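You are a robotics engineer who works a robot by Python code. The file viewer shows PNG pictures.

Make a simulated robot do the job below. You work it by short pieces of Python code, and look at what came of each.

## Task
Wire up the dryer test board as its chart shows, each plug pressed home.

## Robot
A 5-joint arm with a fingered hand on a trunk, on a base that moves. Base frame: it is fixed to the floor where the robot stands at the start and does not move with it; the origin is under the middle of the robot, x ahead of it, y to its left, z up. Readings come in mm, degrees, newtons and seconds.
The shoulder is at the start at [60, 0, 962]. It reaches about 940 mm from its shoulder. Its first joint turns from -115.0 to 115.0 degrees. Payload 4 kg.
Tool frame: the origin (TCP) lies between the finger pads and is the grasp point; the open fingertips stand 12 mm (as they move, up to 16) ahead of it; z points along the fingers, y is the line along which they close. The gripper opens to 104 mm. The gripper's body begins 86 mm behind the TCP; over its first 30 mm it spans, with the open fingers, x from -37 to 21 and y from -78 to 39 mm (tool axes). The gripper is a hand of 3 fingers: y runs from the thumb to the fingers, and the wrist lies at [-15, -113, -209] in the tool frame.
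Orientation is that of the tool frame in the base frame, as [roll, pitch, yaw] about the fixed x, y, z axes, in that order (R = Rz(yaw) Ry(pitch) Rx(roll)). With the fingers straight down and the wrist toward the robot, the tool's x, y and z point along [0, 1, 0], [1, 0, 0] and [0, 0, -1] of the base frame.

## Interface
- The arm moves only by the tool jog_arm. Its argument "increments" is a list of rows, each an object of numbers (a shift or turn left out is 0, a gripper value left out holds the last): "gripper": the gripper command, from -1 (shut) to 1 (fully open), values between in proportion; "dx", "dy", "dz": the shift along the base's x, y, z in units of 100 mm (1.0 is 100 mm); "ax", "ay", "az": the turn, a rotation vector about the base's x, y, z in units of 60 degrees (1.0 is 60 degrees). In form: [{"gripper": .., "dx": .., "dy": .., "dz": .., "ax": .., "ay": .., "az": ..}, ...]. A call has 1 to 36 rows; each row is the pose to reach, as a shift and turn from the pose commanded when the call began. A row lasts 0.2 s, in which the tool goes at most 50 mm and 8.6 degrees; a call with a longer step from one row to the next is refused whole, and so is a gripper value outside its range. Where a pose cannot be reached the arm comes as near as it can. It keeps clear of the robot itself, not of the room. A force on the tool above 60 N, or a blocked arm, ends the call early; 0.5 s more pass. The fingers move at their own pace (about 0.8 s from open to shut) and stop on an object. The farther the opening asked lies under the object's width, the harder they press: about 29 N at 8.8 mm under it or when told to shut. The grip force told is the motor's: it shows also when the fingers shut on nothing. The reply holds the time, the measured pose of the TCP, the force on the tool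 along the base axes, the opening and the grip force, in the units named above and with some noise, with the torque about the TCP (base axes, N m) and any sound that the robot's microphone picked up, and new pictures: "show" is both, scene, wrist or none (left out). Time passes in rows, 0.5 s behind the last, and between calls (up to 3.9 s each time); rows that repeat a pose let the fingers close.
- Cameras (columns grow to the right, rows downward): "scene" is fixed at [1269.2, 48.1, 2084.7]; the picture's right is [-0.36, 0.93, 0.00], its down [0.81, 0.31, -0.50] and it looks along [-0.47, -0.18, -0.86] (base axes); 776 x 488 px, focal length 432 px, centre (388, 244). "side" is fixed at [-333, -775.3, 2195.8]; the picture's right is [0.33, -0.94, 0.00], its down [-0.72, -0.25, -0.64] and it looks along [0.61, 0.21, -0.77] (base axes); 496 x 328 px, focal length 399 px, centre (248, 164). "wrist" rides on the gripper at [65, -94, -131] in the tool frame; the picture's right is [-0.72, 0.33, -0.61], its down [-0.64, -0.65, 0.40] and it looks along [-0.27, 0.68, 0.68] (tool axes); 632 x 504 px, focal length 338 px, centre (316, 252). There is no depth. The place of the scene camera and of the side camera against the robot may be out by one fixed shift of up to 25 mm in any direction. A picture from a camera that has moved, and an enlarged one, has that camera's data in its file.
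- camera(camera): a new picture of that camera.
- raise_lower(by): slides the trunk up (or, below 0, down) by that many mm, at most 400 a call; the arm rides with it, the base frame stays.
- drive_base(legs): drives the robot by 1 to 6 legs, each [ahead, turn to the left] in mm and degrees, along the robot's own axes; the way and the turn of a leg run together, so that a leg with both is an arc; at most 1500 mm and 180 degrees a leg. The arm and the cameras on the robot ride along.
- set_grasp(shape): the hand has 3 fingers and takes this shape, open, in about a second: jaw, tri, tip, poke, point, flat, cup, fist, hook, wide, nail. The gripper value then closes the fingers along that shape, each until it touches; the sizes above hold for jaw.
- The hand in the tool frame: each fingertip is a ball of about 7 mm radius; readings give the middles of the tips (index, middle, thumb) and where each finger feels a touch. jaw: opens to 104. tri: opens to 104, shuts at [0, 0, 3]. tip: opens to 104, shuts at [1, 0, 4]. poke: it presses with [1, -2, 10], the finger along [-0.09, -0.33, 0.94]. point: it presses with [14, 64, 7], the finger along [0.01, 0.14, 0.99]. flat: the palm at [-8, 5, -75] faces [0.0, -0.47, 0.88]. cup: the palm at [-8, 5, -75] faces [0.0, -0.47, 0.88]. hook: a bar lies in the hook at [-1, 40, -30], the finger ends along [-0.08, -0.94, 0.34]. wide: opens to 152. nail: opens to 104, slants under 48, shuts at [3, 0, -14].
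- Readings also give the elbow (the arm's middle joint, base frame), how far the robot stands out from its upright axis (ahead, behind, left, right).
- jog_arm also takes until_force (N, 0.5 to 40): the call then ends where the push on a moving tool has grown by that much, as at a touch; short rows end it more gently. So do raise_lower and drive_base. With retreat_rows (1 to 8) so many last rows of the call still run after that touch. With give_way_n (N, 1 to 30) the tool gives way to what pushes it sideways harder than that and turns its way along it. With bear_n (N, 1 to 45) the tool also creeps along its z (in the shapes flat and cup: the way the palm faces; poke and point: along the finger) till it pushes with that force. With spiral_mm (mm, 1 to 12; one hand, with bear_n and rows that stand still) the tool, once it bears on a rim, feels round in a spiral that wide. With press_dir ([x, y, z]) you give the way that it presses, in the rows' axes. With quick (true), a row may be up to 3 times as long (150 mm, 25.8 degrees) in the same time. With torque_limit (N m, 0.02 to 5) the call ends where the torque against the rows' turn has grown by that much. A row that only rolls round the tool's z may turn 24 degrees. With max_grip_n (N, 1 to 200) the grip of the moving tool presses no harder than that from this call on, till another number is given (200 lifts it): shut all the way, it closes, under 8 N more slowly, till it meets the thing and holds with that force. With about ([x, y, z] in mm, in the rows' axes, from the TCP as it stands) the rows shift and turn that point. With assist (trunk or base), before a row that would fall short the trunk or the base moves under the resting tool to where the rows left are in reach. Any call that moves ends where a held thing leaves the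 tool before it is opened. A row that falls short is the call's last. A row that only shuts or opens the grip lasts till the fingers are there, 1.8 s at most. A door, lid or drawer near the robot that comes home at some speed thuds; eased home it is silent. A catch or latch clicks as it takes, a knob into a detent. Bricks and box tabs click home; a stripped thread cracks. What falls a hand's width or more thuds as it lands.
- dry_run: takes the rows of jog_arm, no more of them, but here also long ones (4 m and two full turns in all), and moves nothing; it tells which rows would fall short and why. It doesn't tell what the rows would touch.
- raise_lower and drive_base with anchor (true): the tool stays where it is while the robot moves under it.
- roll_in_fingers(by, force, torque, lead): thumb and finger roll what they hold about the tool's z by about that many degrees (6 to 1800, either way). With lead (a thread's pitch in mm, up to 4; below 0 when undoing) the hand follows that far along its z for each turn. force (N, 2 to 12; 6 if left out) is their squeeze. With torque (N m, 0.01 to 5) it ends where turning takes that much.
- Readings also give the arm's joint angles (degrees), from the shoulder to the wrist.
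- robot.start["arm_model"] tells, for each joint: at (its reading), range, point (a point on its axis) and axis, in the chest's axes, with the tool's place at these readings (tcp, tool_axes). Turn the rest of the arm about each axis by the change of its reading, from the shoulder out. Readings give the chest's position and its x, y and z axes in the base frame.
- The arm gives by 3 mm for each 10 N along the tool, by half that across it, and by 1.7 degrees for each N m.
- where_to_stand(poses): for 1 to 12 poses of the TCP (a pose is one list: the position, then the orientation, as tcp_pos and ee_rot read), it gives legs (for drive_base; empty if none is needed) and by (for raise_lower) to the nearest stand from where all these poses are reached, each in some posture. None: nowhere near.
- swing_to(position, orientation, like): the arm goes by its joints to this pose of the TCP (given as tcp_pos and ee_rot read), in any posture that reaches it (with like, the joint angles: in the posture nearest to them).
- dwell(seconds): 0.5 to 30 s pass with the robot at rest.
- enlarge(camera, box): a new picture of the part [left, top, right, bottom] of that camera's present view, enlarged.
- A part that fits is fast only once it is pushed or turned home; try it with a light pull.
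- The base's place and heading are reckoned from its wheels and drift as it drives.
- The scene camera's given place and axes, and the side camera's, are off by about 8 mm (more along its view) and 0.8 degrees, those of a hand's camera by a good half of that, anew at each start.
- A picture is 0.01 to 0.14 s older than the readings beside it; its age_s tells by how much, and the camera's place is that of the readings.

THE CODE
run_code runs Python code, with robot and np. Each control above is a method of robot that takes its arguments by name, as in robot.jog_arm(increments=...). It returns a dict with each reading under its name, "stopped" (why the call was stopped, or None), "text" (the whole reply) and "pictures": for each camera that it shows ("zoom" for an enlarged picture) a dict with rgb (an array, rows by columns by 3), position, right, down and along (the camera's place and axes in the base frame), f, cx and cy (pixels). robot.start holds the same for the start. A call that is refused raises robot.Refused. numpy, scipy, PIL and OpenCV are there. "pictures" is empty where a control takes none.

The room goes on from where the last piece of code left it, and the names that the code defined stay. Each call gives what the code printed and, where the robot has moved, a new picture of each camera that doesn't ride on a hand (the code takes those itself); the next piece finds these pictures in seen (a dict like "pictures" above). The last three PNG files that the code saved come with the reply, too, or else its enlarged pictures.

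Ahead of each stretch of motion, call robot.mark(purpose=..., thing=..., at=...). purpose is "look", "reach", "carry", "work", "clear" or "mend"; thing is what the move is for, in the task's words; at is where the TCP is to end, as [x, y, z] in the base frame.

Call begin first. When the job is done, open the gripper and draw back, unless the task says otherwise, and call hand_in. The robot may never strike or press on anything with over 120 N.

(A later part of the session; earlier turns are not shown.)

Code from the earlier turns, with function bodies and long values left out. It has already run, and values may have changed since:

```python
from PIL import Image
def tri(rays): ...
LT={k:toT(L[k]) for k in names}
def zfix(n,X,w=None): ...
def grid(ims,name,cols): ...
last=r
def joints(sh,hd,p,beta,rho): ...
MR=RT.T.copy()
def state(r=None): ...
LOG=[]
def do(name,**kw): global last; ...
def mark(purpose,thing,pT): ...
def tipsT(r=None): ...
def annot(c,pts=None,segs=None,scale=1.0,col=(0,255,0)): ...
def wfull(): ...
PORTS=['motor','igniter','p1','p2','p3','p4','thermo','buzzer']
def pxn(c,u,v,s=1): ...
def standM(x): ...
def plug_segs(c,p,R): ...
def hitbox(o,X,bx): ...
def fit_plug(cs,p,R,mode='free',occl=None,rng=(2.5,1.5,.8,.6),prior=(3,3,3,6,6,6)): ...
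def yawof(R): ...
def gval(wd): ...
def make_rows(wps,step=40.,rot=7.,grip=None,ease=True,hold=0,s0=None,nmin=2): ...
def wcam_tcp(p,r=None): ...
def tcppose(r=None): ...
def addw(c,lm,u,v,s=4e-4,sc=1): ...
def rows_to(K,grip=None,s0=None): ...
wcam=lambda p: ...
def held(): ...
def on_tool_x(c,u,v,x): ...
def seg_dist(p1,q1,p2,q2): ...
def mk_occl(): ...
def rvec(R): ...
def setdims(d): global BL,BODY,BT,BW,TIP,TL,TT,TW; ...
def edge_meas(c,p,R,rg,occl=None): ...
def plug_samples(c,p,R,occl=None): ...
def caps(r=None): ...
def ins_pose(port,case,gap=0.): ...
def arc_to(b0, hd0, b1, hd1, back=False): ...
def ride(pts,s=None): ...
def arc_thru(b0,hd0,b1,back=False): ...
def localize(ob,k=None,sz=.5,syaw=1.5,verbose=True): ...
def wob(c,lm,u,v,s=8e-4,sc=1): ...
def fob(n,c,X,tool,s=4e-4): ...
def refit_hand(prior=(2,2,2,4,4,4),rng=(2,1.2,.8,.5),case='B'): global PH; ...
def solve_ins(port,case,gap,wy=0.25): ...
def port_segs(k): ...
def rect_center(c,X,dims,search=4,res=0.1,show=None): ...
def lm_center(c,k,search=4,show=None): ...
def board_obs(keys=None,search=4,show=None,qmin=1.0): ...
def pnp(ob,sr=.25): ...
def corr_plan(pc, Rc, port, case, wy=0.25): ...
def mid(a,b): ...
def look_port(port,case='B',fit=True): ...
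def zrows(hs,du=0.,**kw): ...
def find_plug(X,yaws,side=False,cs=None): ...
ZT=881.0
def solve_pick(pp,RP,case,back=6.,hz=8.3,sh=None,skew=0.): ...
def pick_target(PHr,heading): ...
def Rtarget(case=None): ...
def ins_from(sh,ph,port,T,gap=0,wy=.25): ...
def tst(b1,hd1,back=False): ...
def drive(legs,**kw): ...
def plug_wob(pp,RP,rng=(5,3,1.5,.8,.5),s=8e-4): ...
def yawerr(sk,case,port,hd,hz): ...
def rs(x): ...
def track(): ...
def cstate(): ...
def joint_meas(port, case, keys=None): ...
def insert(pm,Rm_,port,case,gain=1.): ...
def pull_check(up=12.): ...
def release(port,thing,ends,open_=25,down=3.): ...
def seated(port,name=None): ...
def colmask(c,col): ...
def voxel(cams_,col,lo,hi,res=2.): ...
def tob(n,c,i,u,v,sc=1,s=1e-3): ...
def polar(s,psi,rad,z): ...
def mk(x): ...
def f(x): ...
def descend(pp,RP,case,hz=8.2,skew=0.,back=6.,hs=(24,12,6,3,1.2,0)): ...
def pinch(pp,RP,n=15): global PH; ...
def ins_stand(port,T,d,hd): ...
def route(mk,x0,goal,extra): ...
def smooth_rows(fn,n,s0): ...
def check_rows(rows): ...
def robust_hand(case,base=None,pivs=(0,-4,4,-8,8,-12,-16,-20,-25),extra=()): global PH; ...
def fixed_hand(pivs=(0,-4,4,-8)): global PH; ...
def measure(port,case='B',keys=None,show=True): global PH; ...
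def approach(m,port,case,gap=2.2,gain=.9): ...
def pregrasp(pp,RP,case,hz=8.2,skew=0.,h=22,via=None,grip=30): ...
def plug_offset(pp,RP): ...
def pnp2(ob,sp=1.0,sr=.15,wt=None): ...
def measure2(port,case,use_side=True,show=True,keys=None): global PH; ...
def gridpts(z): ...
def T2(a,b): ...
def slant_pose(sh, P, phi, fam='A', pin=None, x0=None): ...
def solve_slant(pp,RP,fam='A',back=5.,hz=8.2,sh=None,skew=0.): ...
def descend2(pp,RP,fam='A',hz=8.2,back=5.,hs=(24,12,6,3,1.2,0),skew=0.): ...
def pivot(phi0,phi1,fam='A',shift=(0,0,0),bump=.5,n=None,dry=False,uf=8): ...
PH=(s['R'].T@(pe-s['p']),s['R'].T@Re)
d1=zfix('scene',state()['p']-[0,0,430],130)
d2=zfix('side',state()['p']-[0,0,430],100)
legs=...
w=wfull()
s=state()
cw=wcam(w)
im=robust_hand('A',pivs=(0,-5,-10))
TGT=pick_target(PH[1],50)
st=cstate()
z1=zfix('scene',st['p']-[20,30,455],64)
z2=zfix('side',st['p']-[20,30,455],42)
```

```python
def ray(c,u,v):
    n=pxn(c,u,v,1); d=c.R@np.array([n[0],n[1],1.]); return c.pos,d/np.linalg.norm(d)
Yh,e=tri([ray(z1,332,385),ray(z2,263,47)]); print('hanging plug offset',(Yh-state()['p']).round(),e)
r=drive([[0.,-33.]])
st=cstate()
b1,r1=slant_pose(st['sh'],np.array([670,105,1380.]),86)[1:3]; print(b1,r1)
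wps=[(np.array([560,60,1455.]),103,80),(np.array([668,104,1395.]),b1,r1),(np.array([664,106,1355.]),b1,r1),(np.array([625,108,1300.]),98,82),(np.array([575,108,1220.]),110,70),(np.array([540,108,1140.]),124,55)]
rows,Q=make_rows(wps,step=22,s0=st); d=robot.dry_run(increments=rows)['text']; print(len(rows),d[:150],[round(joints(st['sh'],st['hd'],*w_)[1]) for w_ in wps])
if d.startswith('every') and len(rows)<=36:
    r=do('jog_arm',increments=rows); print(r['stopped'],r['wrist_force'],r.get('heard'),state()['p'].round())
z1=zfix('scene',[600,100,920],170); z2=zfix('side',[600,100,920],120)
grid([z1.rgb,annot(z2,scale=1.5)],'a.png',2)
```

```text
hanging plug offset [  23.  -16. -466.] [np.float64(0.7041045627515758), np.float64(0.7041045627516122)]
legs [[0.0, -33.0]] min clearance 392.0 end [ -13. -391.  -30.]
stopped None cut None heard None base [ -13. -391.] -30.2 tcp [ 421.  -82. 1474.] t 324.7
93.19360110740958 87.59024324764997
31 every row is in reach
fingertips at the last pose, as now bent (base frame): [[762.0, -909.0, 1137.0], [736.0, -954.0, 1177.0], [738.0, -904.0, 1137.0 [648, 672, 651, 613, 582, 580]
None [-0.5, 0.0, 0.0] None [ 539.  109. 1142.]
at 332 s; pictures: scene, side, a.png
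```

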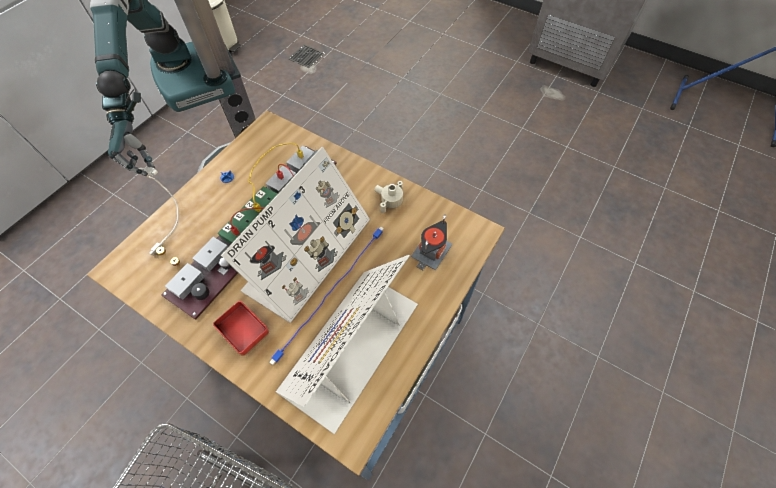

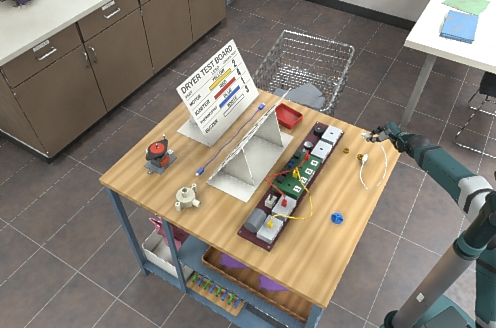

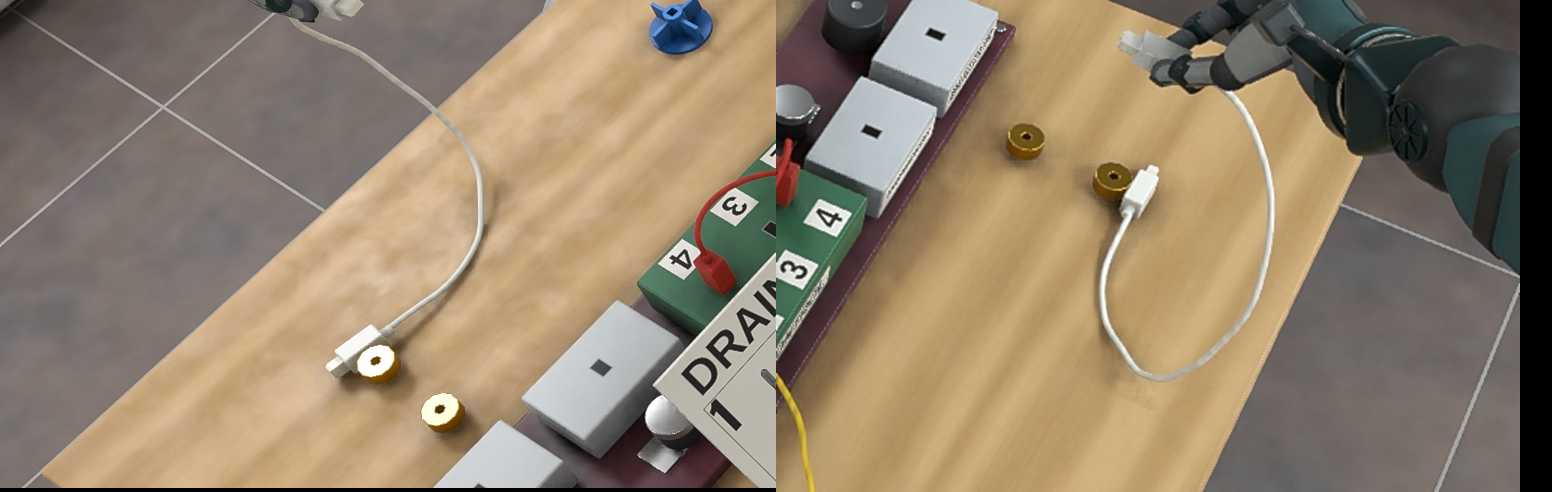

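```python
ppY,RPY,cs=find_plug([674,124,890],[-15,0,10],side=True)
for k,(a,b) in {'nut1':((376,360),((1114-776)/1.5,176/1.5)),'nut2':((441,409),((1026-776)/1.5,136/1.5))}.items(): print(k,tri([ray(z1,*a),ray(z2,*b)])[0].round(1))
im=robust_hand('A',pivs=(0,-5,-10)); TGT=pick_target(PH[1],50); print(ins_stand('p3',TGT,660,-30))
grid([annot(cs[0],[[668,145,893],[671,210,893]],plug_segs(cs[0],ppY,RPY)),annot(cs[1],[[668,145,893]],plug_segs(cs[1],ppY,RPY),scale=1.5)],'a.png',2)
```

```text
plug [671.8 123.8 893.1] yaw -7.9 (99, 0.22, 0.78)
nut1 [666.6 144.7 897.5]
nut2 [669.8 211.1 897.4]
best 0 [-0.2 -1.6 -1.8] (112, 0.05, 0.98) theta 58.1 pinch in plug [-3.5 -1.2 -0.3]
(array([-225.44994926, -248.08899556]), array([-173.48842503, -278.08899556]), (np.float64(46.03973969759763), np.float64(112.2737188863607), np.float64(-66.2039411275588)), array([ 284.65669815,  196.99315113, 1065.75561806]))
at 332 s; pictures: a.png
```

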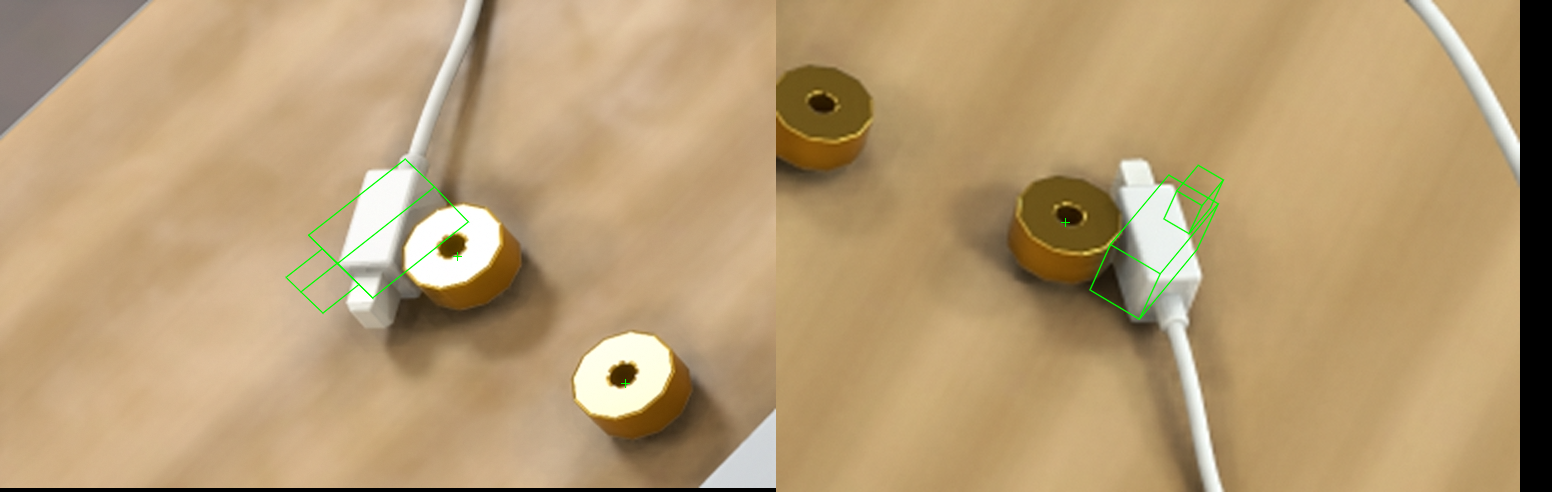

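```python
z1=zfix('scene',[580,80,950],190); z2=zfix('side',[580,80,950],130)
G=np.array([[u,v,ZT] for u in range(400,751,50) for v in range(0,201,50)],float)
grid([annot(z1,G),annot(z2,G,scale=1.5)],'a.png',2)
```

```text
at 332 s; pictures: a.png
```

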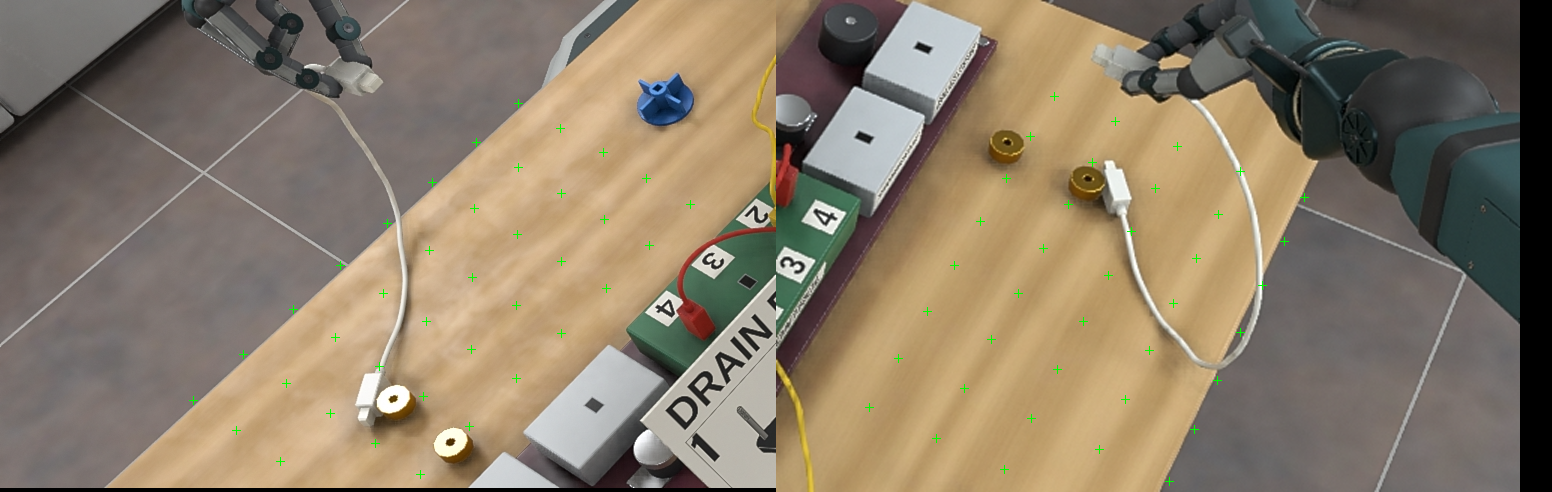

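```python
st=cstate()
rows,Q=make_rows([(np.array([478,22,1132.]),128,48)],step=24,s0=st)
r=do('jog_arm',increments=rows); print(len(rows),r['stopped'])
r=drive([[-254.,0.]])
z1=zfix('scene',[500,120,950],190); z2=zfix('side',[500,120,950],130)
grid([annot(z1,G),annot(z2,G,scale=1.5)],'a.png',2)
```

```text
7 None
legs [[-254.0, 0.0]] min clearance 345.0 end [-233. -263.  -30.]
stopped None cut None heard None base [-232. -262.] -30.5 tcp [ 259.  149. 1130.] t 336.2
at 336 s; pictures: scene, side, a.png
```

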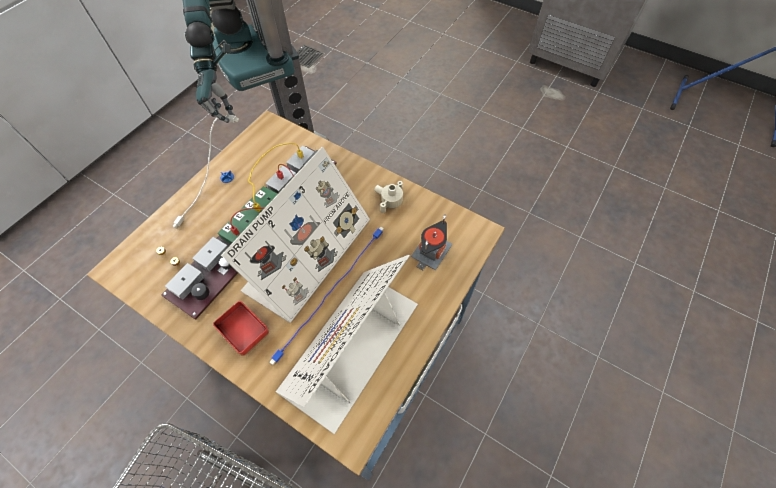

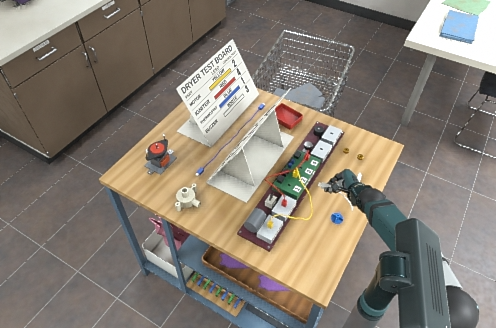

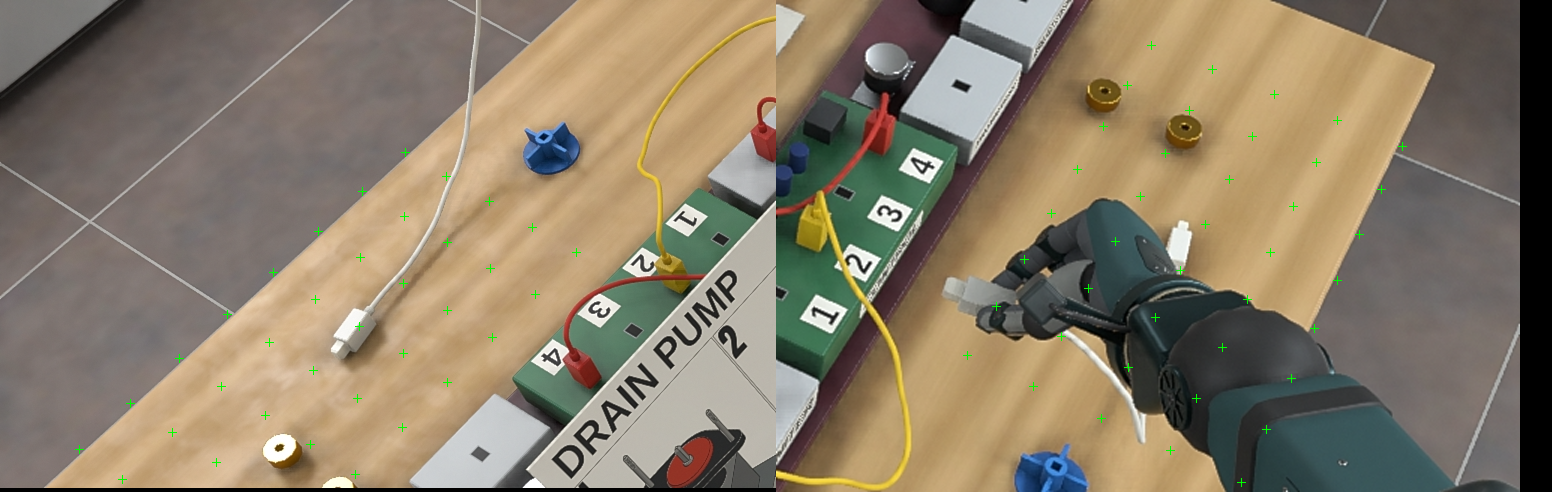

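```python
ob=board_obs(search=10)
if len(ob)>=3: localize(ob)
im=robust_hand('A',pivs=(0,-4)); TGT=pick_target(PH[1],50); st=cstate()
p_,b_,r_,e=ins_from(st['sh'],PH,'p3',TGT,gap=10); print(p_.round(1),b_,r_,e.round(1),joints(st['sh'],st['hd'],p_,b_,r_)[:2])
c1=zfix('scene',[420,300,975],110); c2=zfix('side',[420,300,975],80)
def trace(col,lo,hi,axis=0,step=12):
    V=voxel([c1,c2],col,lo,hi)
    for a in np.arange(lo[axis],hi[axis],step):
        m=(V[:,axis]>=a)&(V[:,axis]<a+step)
        if m.sum(): print(col,V[m].mean(0).round(),V[m].std(0).round(),m.sum())
trace('red',(380,290,965),(520,380,1060)); trace('yellow',(250,150,890),(420,335,1060),1)
grid([c1.rgb,annot(c2,scale=1.5),wfull()['rgb']],'a.png',2)
```

```text
p1 [-2.6 -7.7] 3.61;   p3 [-2.7 -7.8] 3.02;   thermo [-3.  -7.9] 2.87;   buzzer [-2.9 -7.9] 2.79;   l1 [-2.7 -7.7] 4.11;   l2 [-2.8 -7.8] 1.19;   l3 [-2.8 -7.7] 3.97;   l4 [-3.  -7.9] 3.84;
stand 16 [ 7.24 39.04  0.38  4.64] sd [0.29 0.23 0.37 0.06] [('p1', [-0.3, 0.4]), ('p3', [-0.1, 0.1]), ('thermo', [0.2, -0.4]), ('buzzer', [0.1, -0.1]), ('l1', [-0.0, 0.2]), ('l2', [-0.1, -0.2]), ('l3', [0.3, 0.0]), ('l4', [0.1, -0.5])]
best -4 [-0.5 -0.9  1.1] (116, 0.04, 0.98) theta 59.0 pinch in plug [-4.6 -0.9  0. ]
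[446.8 327.3 971.8] 110.85787971808686 -66.04175034697664 [0.  0.  0.6] (array([-76.6472926 ,  63.79043134,  48.08110009,  -1.01365172,
       -66.04175035]), np.float64(664.2646807727741))
red [423. 325. 967.] [2. 2. 2.] 17
red [433. 321. 973.] [3. 1. 2.] 23
red [445. 318. 980.] [4. 1. 2.] 23
red [459. 315. 983.] [3. 4. 5.] 89
red [469. 314. 985.] [3. 5. 7.] 148
red [481. 315. 986.] [3. 4. 6.] 119
red [494. 319. 980.] [4. 4. 9.] 114
red [502. 326. 972.] [2. 2. 6.] 81
red [512. 329. 969.] [0. 1. 3.] 9
yellow [329. 240. 962.] [5. 3. 9.] 129
yellow [326. 250. 980.] [ 9.  3. 15.] 105
yellow [329. 262. 989.] [13.  3. 22.] 40
yellow [349. 276. 970.] [3. 3. 4.] 35
yellow [362. 288. 966.] [ 8.  3. 14.] 161
yellow [373. 299. 970.] [ 8.  3. 17.] 326
yellow [383. 312. 976.] [ 9.  3. 22.] 480
yellow [396. 322. 958.] [ 6.  3. 18.] 626
yellow [401. 331. 954.] [6. 1. 7.] 99
at 337 s; pictures: a.png
```

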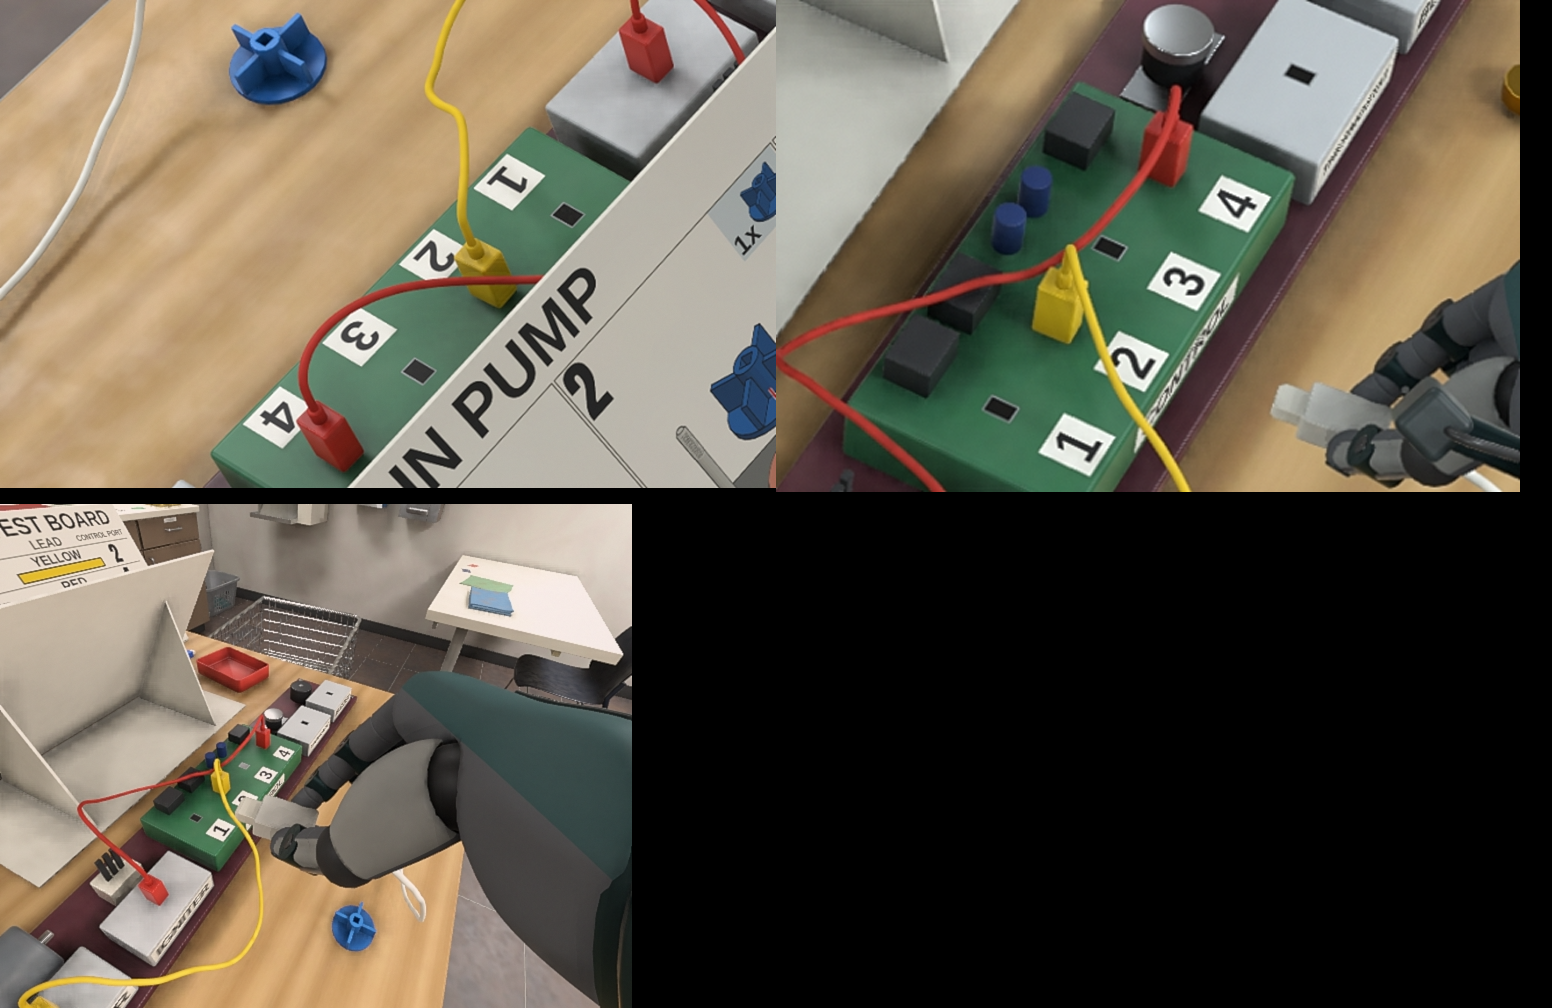

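```python
st=cstate()
p_,b_,r_,e=ins_from(st['sh'],PH,'p3',TGT,gap=8)
wps=[(np.array([350,185,1105.]),130,-8),(np.array([425,228,1030.]),b_+5,r_+12),(p_+[-2,-58,7],b_,r_),(p_+[0,-25,1],b_,r_),(p_,b_,r_)]
rows,Q=make_rows(wps,step=18,rot=7,s0=st); d=robot.dry_run(increments=rows)['text']; print(len(rows),d[:100])
if d.startswith('every'):
    mark('carry','white plug to control port 3',p_)
    r=do('jog_arm',increments=rows); print(r['stopped'],(state()['p']-p_).round(1),r['wrist_force'],r['finger_force'],r.get('touch'))
    m,mf,mw=measure2('p3','A')
```

```text
25 every row is in reach
fingertips at the last pose, as now bent (base frame): [[725.0, -671.0, 968.0]
None [0.3 1.3 0.8] [0.1, -0.5, -0.3] 9.8 [[0.5, 7.5, 3.4], None, [-0.1, -11.3, 4.0]]
   p1 [1.5 3.8] 3.27;   p3 [2.7 3.3] 2.95;   thermo [3.4 2.3] 2.29;   buzzer [4.5 2.2] 2.42;   l1 [1.4 3.3] 3.32;   l2 [2.1 3.1] 1.75;   l3 [2.6 2.9] 3.32;   l4 [3.  2.6] 3.45;
pnp [-0.86 -2.   -0.66  0.01 -0.06  0.12] res 0.3
wrist: tip-port [ 0.   -0.62  8.68] [ 0.97 -1.42  0.73] (121, 0.04, 0.98)
fixed: tip-port [2.28 0.86 8.87] [ 2.1  -1.8   3.62] (98, 0.06, 0.97)
all:   tip-port [2.03 0.8  8.38] [ 2.   -1.58  4.07] (213, 0.13, 0.88)
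in hand: shift [-0.17 -0.58 -1.88] turn [-3.45  1.36 -1.86]
at 343 s; pictures: scene, side, a.png
```

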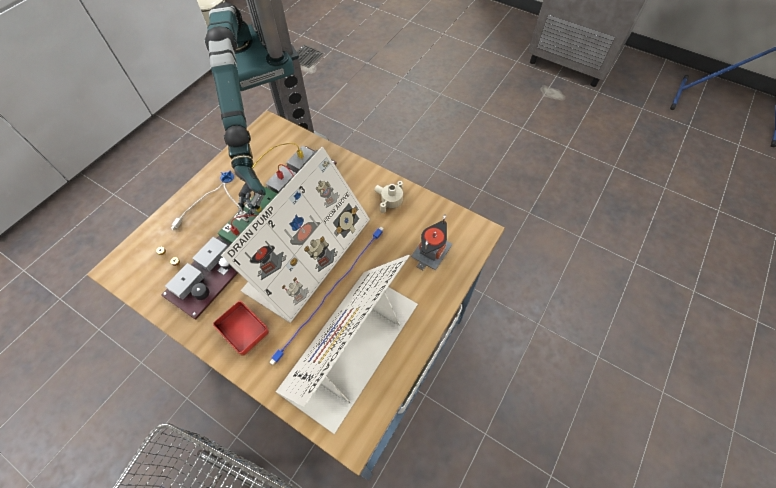

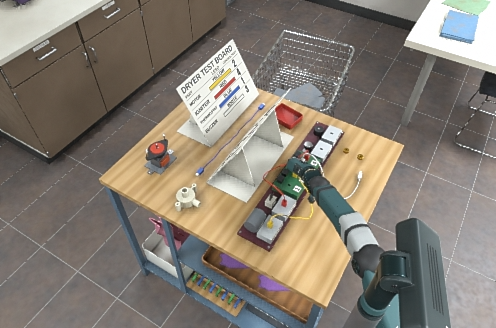

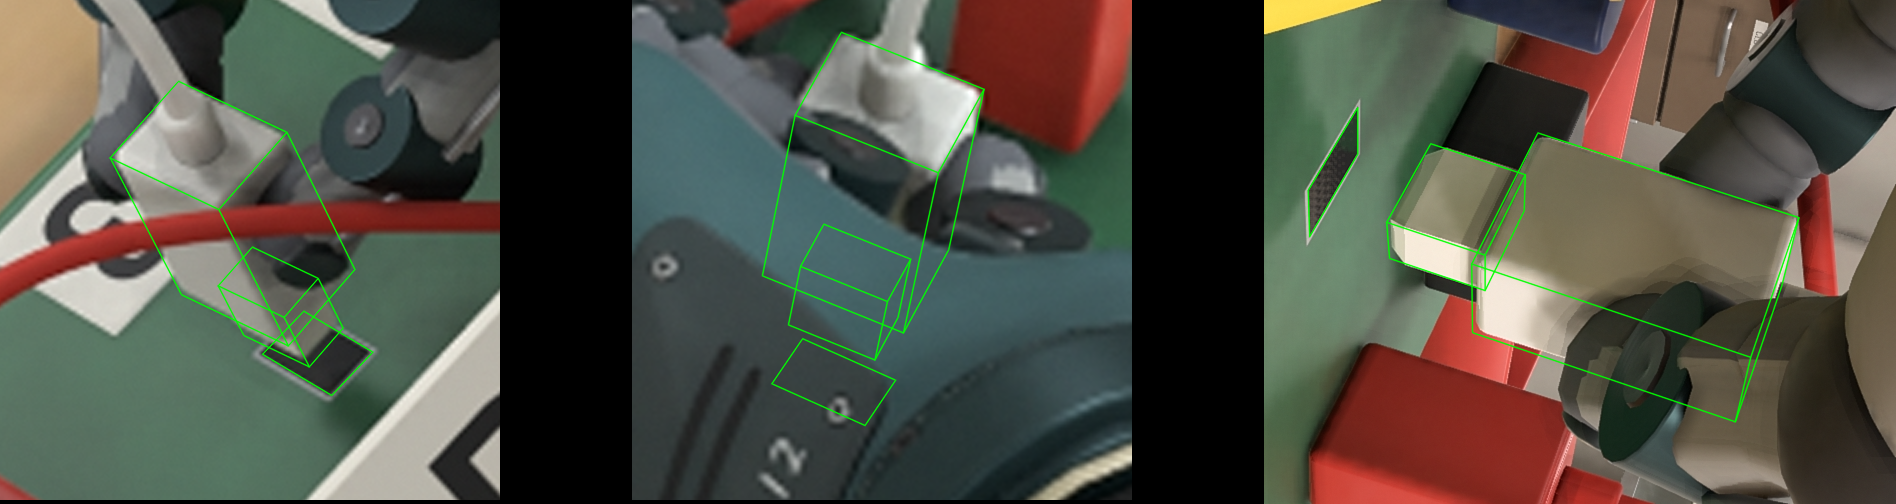

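```python
approach(m,'p3','A')
m,mf,mw=measure2('p3','A')
z1=zfix('scene',[430,220,950],150); z2=zfix('side',[430,220,950],110)
grid([z1.rgb,annot(z2,scale=1.5)],'b.png',2)
```

```text
approach [-1.   0.3 -8.3] err [0.1 0.1 4.2] [-0.6, 0.0, 0.7] 9.9 [[1.4, 11.5, 4.1], [-7.7, -3.6, -58.9], [-0.2, -14.1, 1.7]]
   p1 [0.3 0.7] 3.64;   p3 [-0.9  0.8] 2.5;   thermo [-1.  1.] 2.5;   buzzer [0.1 1.1] 2.11;   l1 [0.2 1.3] 3.44;   l2 [-0.4  1.3] 1.61;   l3 [-0.9  1.2] 3.49;   l4 [-1.3  1.1] 3.45;
pnp [-0.76 -1.93  0.57  0.01  0.07  0.13] res 0.6
wrist: tip-port [-2.66 -1.35  3.05] [-1.68  0.98  1.09] (124, 0.04, 0.97)
fixed: tip-port [-0.02  0.3   3.09] [-0.16  0.05  3.44] (104, 0.07, 0.99)
all:   tip-port [-0.29  0.29  2.6 ] [-0.44  0.4   4.01] (219, 0.14, 0.84)
in hand: shift [ 0.07 -0.17 -0.1 ] turn [ 0.2  -0.06  0.38]
at 344 s; pictures: scene, side, a.png, b.png
```

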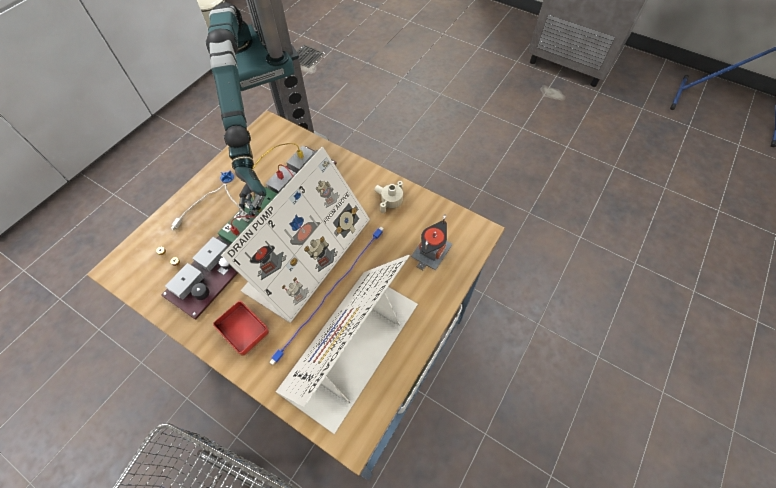

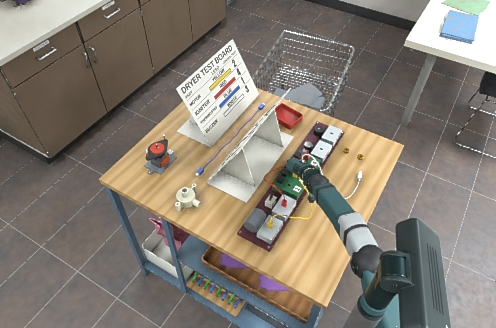

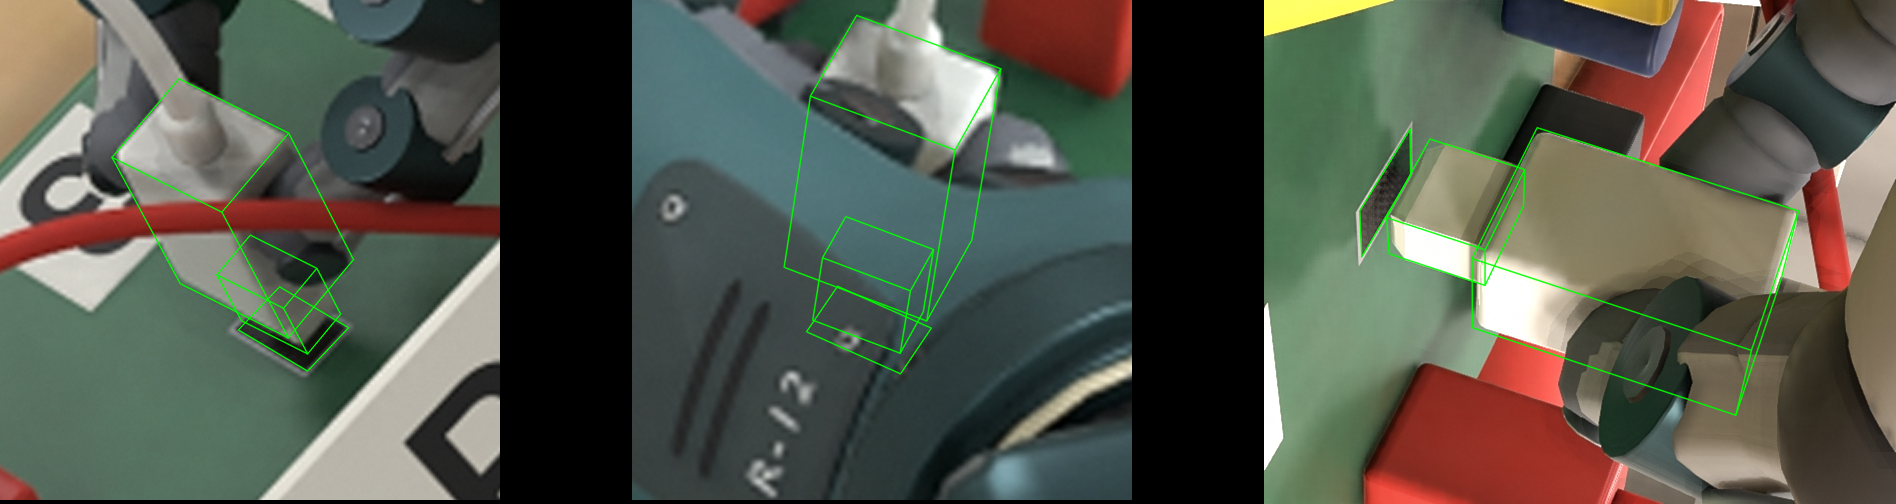

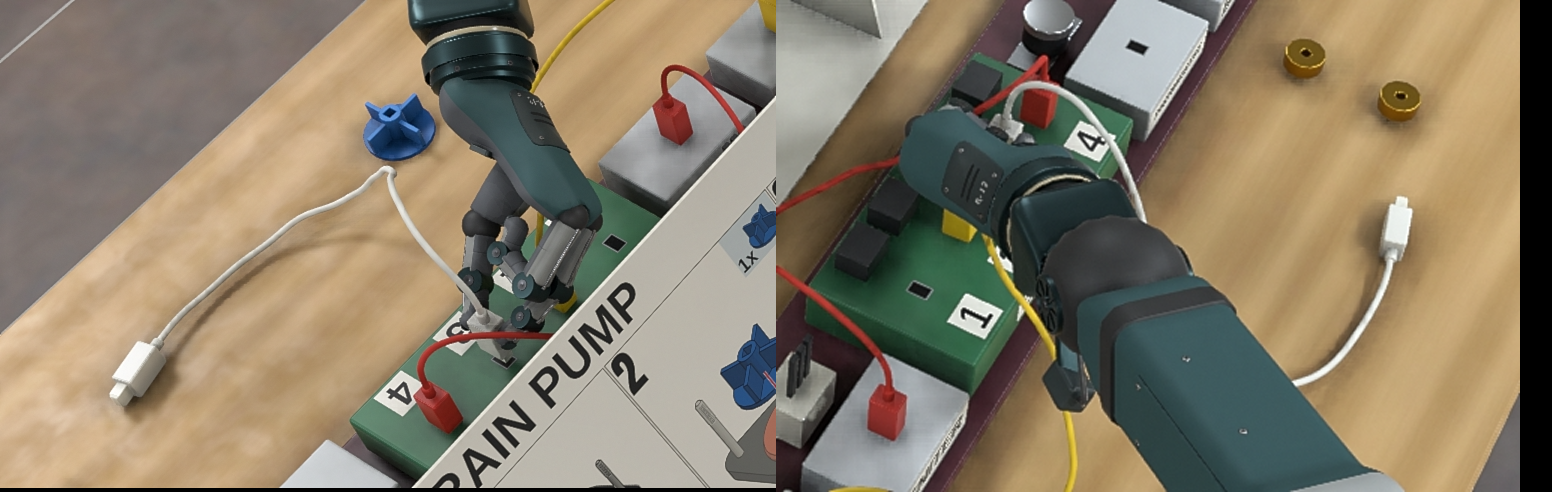

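```python
def insert2(pm,Rm_,port,case,gain=1.):
    p0_,b_,r_,e=corr_plan(pm,Rm_,port,case,.3); st=state(); p0_[:2]=st['p'][:2]+gain*(p0_-st['p'])[:2]; g=st['p'][2]-p0_[2]
    hs=[h for h in np.arange(g-1.2,-6.5,-1.25)]+[-6.5]
    r=do('jog_arm',increments=rows_to([(p0_+[0,0,h],b_,r_) for h in hs]),until_force=6); d=state()['p']-p0_
    print('phase 1',r['stopped'],d.round(1),(MR@np.array(r['wrist_force'])).round(1),r.get('heard'),r['finger_force'],r['fingertips'])
    if d[2]>-3.5: return False,p0_
    r=do('jog_arm',increments=zrows(-np.arange(1,14)*1.3),until_force=21); d=state()['p']-p0_
    print('phase 2',r['stopped'],d.round(1),(MR@np.array(r['wrist_force'])).round(1),'heard',r.get('heard'),r['finger_force'],r['fingertips'])
    return True,p0_
mark('work','press the white plug home in control port 3',state()['p']-[0,0,14])
ok,p0_=insert2(*mid(m,mf),'p3','A',gain=.9)
grid(seated('p3'),'a.png',2)
```

```text
phase 1 stopped in row 8: the force on the tool changed by as much as was asked; the commanded pose now lies on the row's line, as far along as the tool got [ 0.5 -0.4 -3. ] [-1.3 -1.2 -0.8] None 21.8 [[1.4, 11.5, 4.1], [-7.7, -3.6, -58.9], [-1.1, -12.1, 2.3]]
p3 tip-port [ -3.17  -3.32 -10.65] [-0.2  6.5 -0.1] (56, 0.09, 0.86)
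at 346 s; pictures: scene, side, a.png
```

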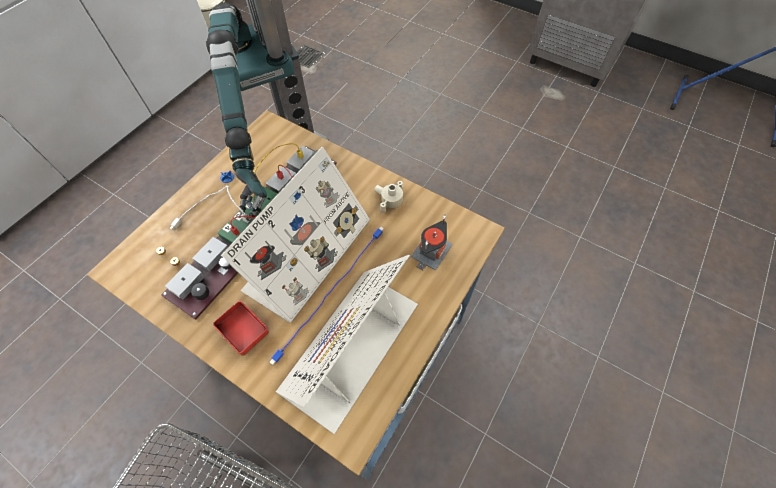

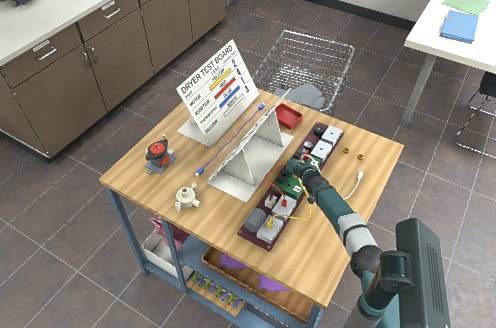

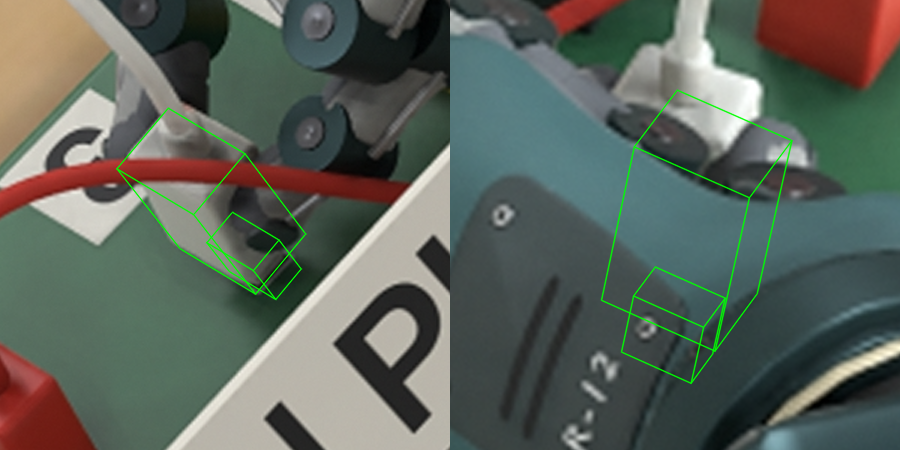

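```python
m,mf,mw=measure2('p3','A',keys=['p1','l1','l2','l3','l4'])
```

```text
p1 [0.7 1.7] 3.15;   l1 [0.7 1.6] 3.76;   l2 [1.1 1.6] 3.2;   l3 [1.6 1.6] 2.98;   l4 [2.1 1.5] 3.12;
pnp [-0.41 -1.03 -0.34  0.01  0.02  0.04] res 0.3
wrist: tip-port [-1.27 -1.42 -2.72] [-3.91  0.73  2.91] (95, 0.05, 0.95)
fixed: tip-port [ 0.85 -1.1  -2.65] [-4.46  0.7   1.77] (89, 0.05, 0.97)
all:   tip-port [ 0.79  0.09 -3.05] [-2.5   0.62  1.67] (201, 0.13, 0.84)
in hand: shift [-1.02 -0.63 -0.25] turn [ 2.18 -0.6   2.62]
at 346 s; pictures: a.png
```

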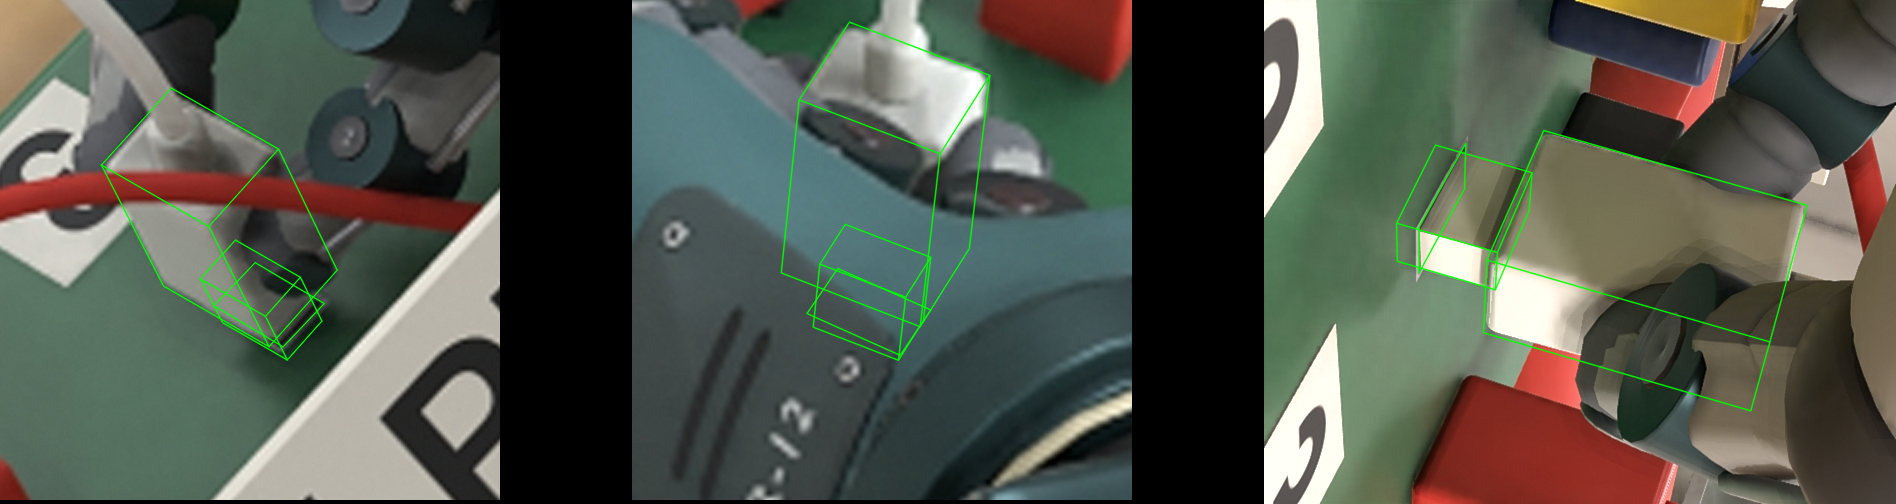

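```python
s=state()
K=[(s['p']+np.array([0,-1.5,0])*min(1,(i+1)/3)+[0,0,-1.3*(i+1)],s['beta'],s['rho']) for i in range(16)]
r=do('jog_arm',increments=rows_to(K),until_force=22); d=state()['p']-p0_
print('phase 2',r['stopped'],d.round(1),(MR@np.array(r['wrist_force'])).round(1),'heard',r.get('heard'),r['finger_force'],r['fingertips'],r.get('touch'))
grid(seated('p3'),'a.png',2)
```

```text
phase 2 None [ -1.4  -0.4 -10.5] [-2.2  4.6 17.5] heard None 22.1 [[-0.7, 13.7, 4.7], [-8.3, -1.5, -58.8], [-5.3, -10.3, 0.9]] [[0.2, 10.0, 5.2], None, [-4.7, -8.8, 2.6]]
p3 tip-port [-0.37 -1.84 -9.87] [-0.6  0.4  0.3] (68, 0.05, 0.96)
at 349 s; pictures: scene, side, a.png
```

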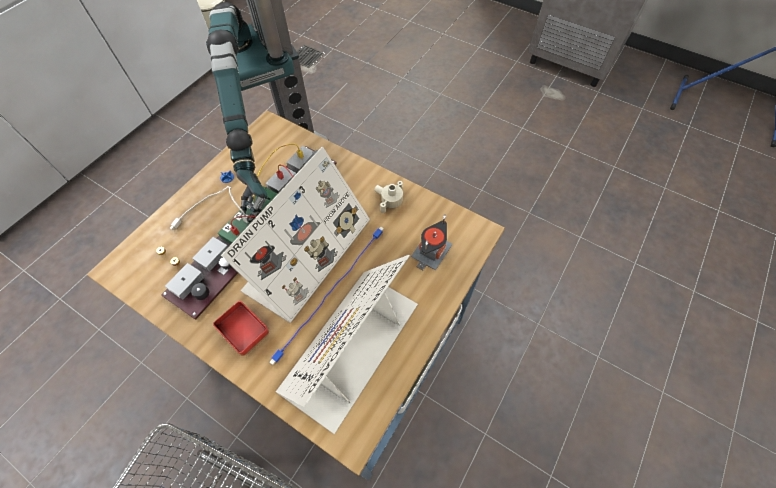

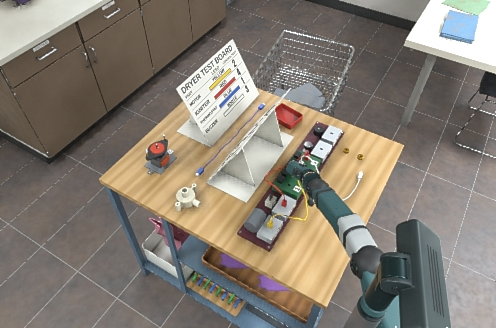

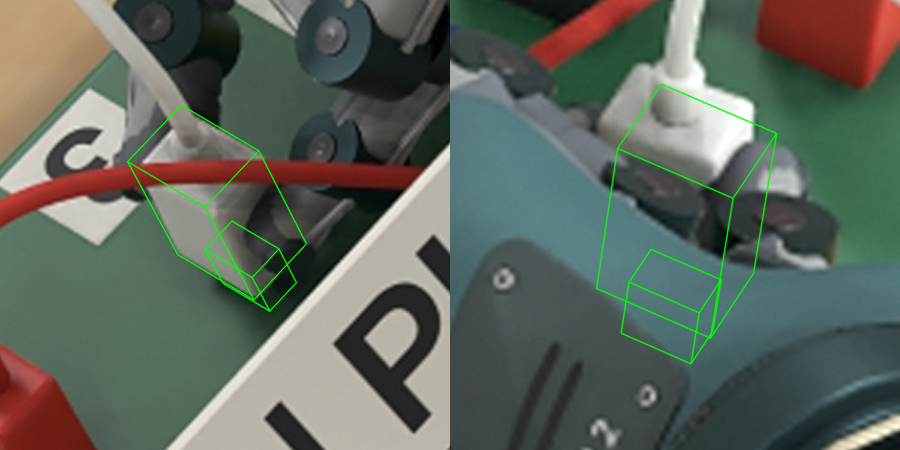

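```python
im=robust_hand('A',pivs=(0,))
m,mf,mw=measure2('p3','A',keys=['p1','l1','l2','l3','l4'])
w=wfull(); Image.fromarray(w['rgb']).resize((1264,1008)).save('b.png')
print(tipsT().round(1), last['moment'])
```

```text
best 0 [ 0.6 -2.6  1.7] (77, 0.12, 0.99) theta 61.0 pinch in plug [-6.8 -2.2 -1.1]
   p1 [1.1 4.7] 2.98;   l1 [1.  4.1] 1.61;   l2 [2.2 4. ] 2.1;   l3 [3.4 4. ] 2.55;   l4 [4.5 3.9] 2.7;
pnp [-0.13 -2.47 -0.71  0.01  0.    0.06] res 0.5
wrist: tip-port [ -4.16  -2.64 -10.31] [-3.59  2.79 -0.13] (77, 0.11, 0.97)
fixed: tip-port [ 0.57  0.04 -6.85] [-3.25  0.78  2.69] (98, 0.09, 0.97)
all:   tip-port [ 0.51  0.03 -7.05] [-3.35  0.82  3.27] (180, 0.13, 0.83)
in hand: shift [-3.65 -2.19 -3.42] turn [-2.24  1.88 -0.07]
[[448.  342.3 949.8]
 [399.1 321.3 988.4]
 [448.5 317.9 953.8]] [0.11, -0.07, -0.02]
at 349 s; pictures: a.png, b.png
```

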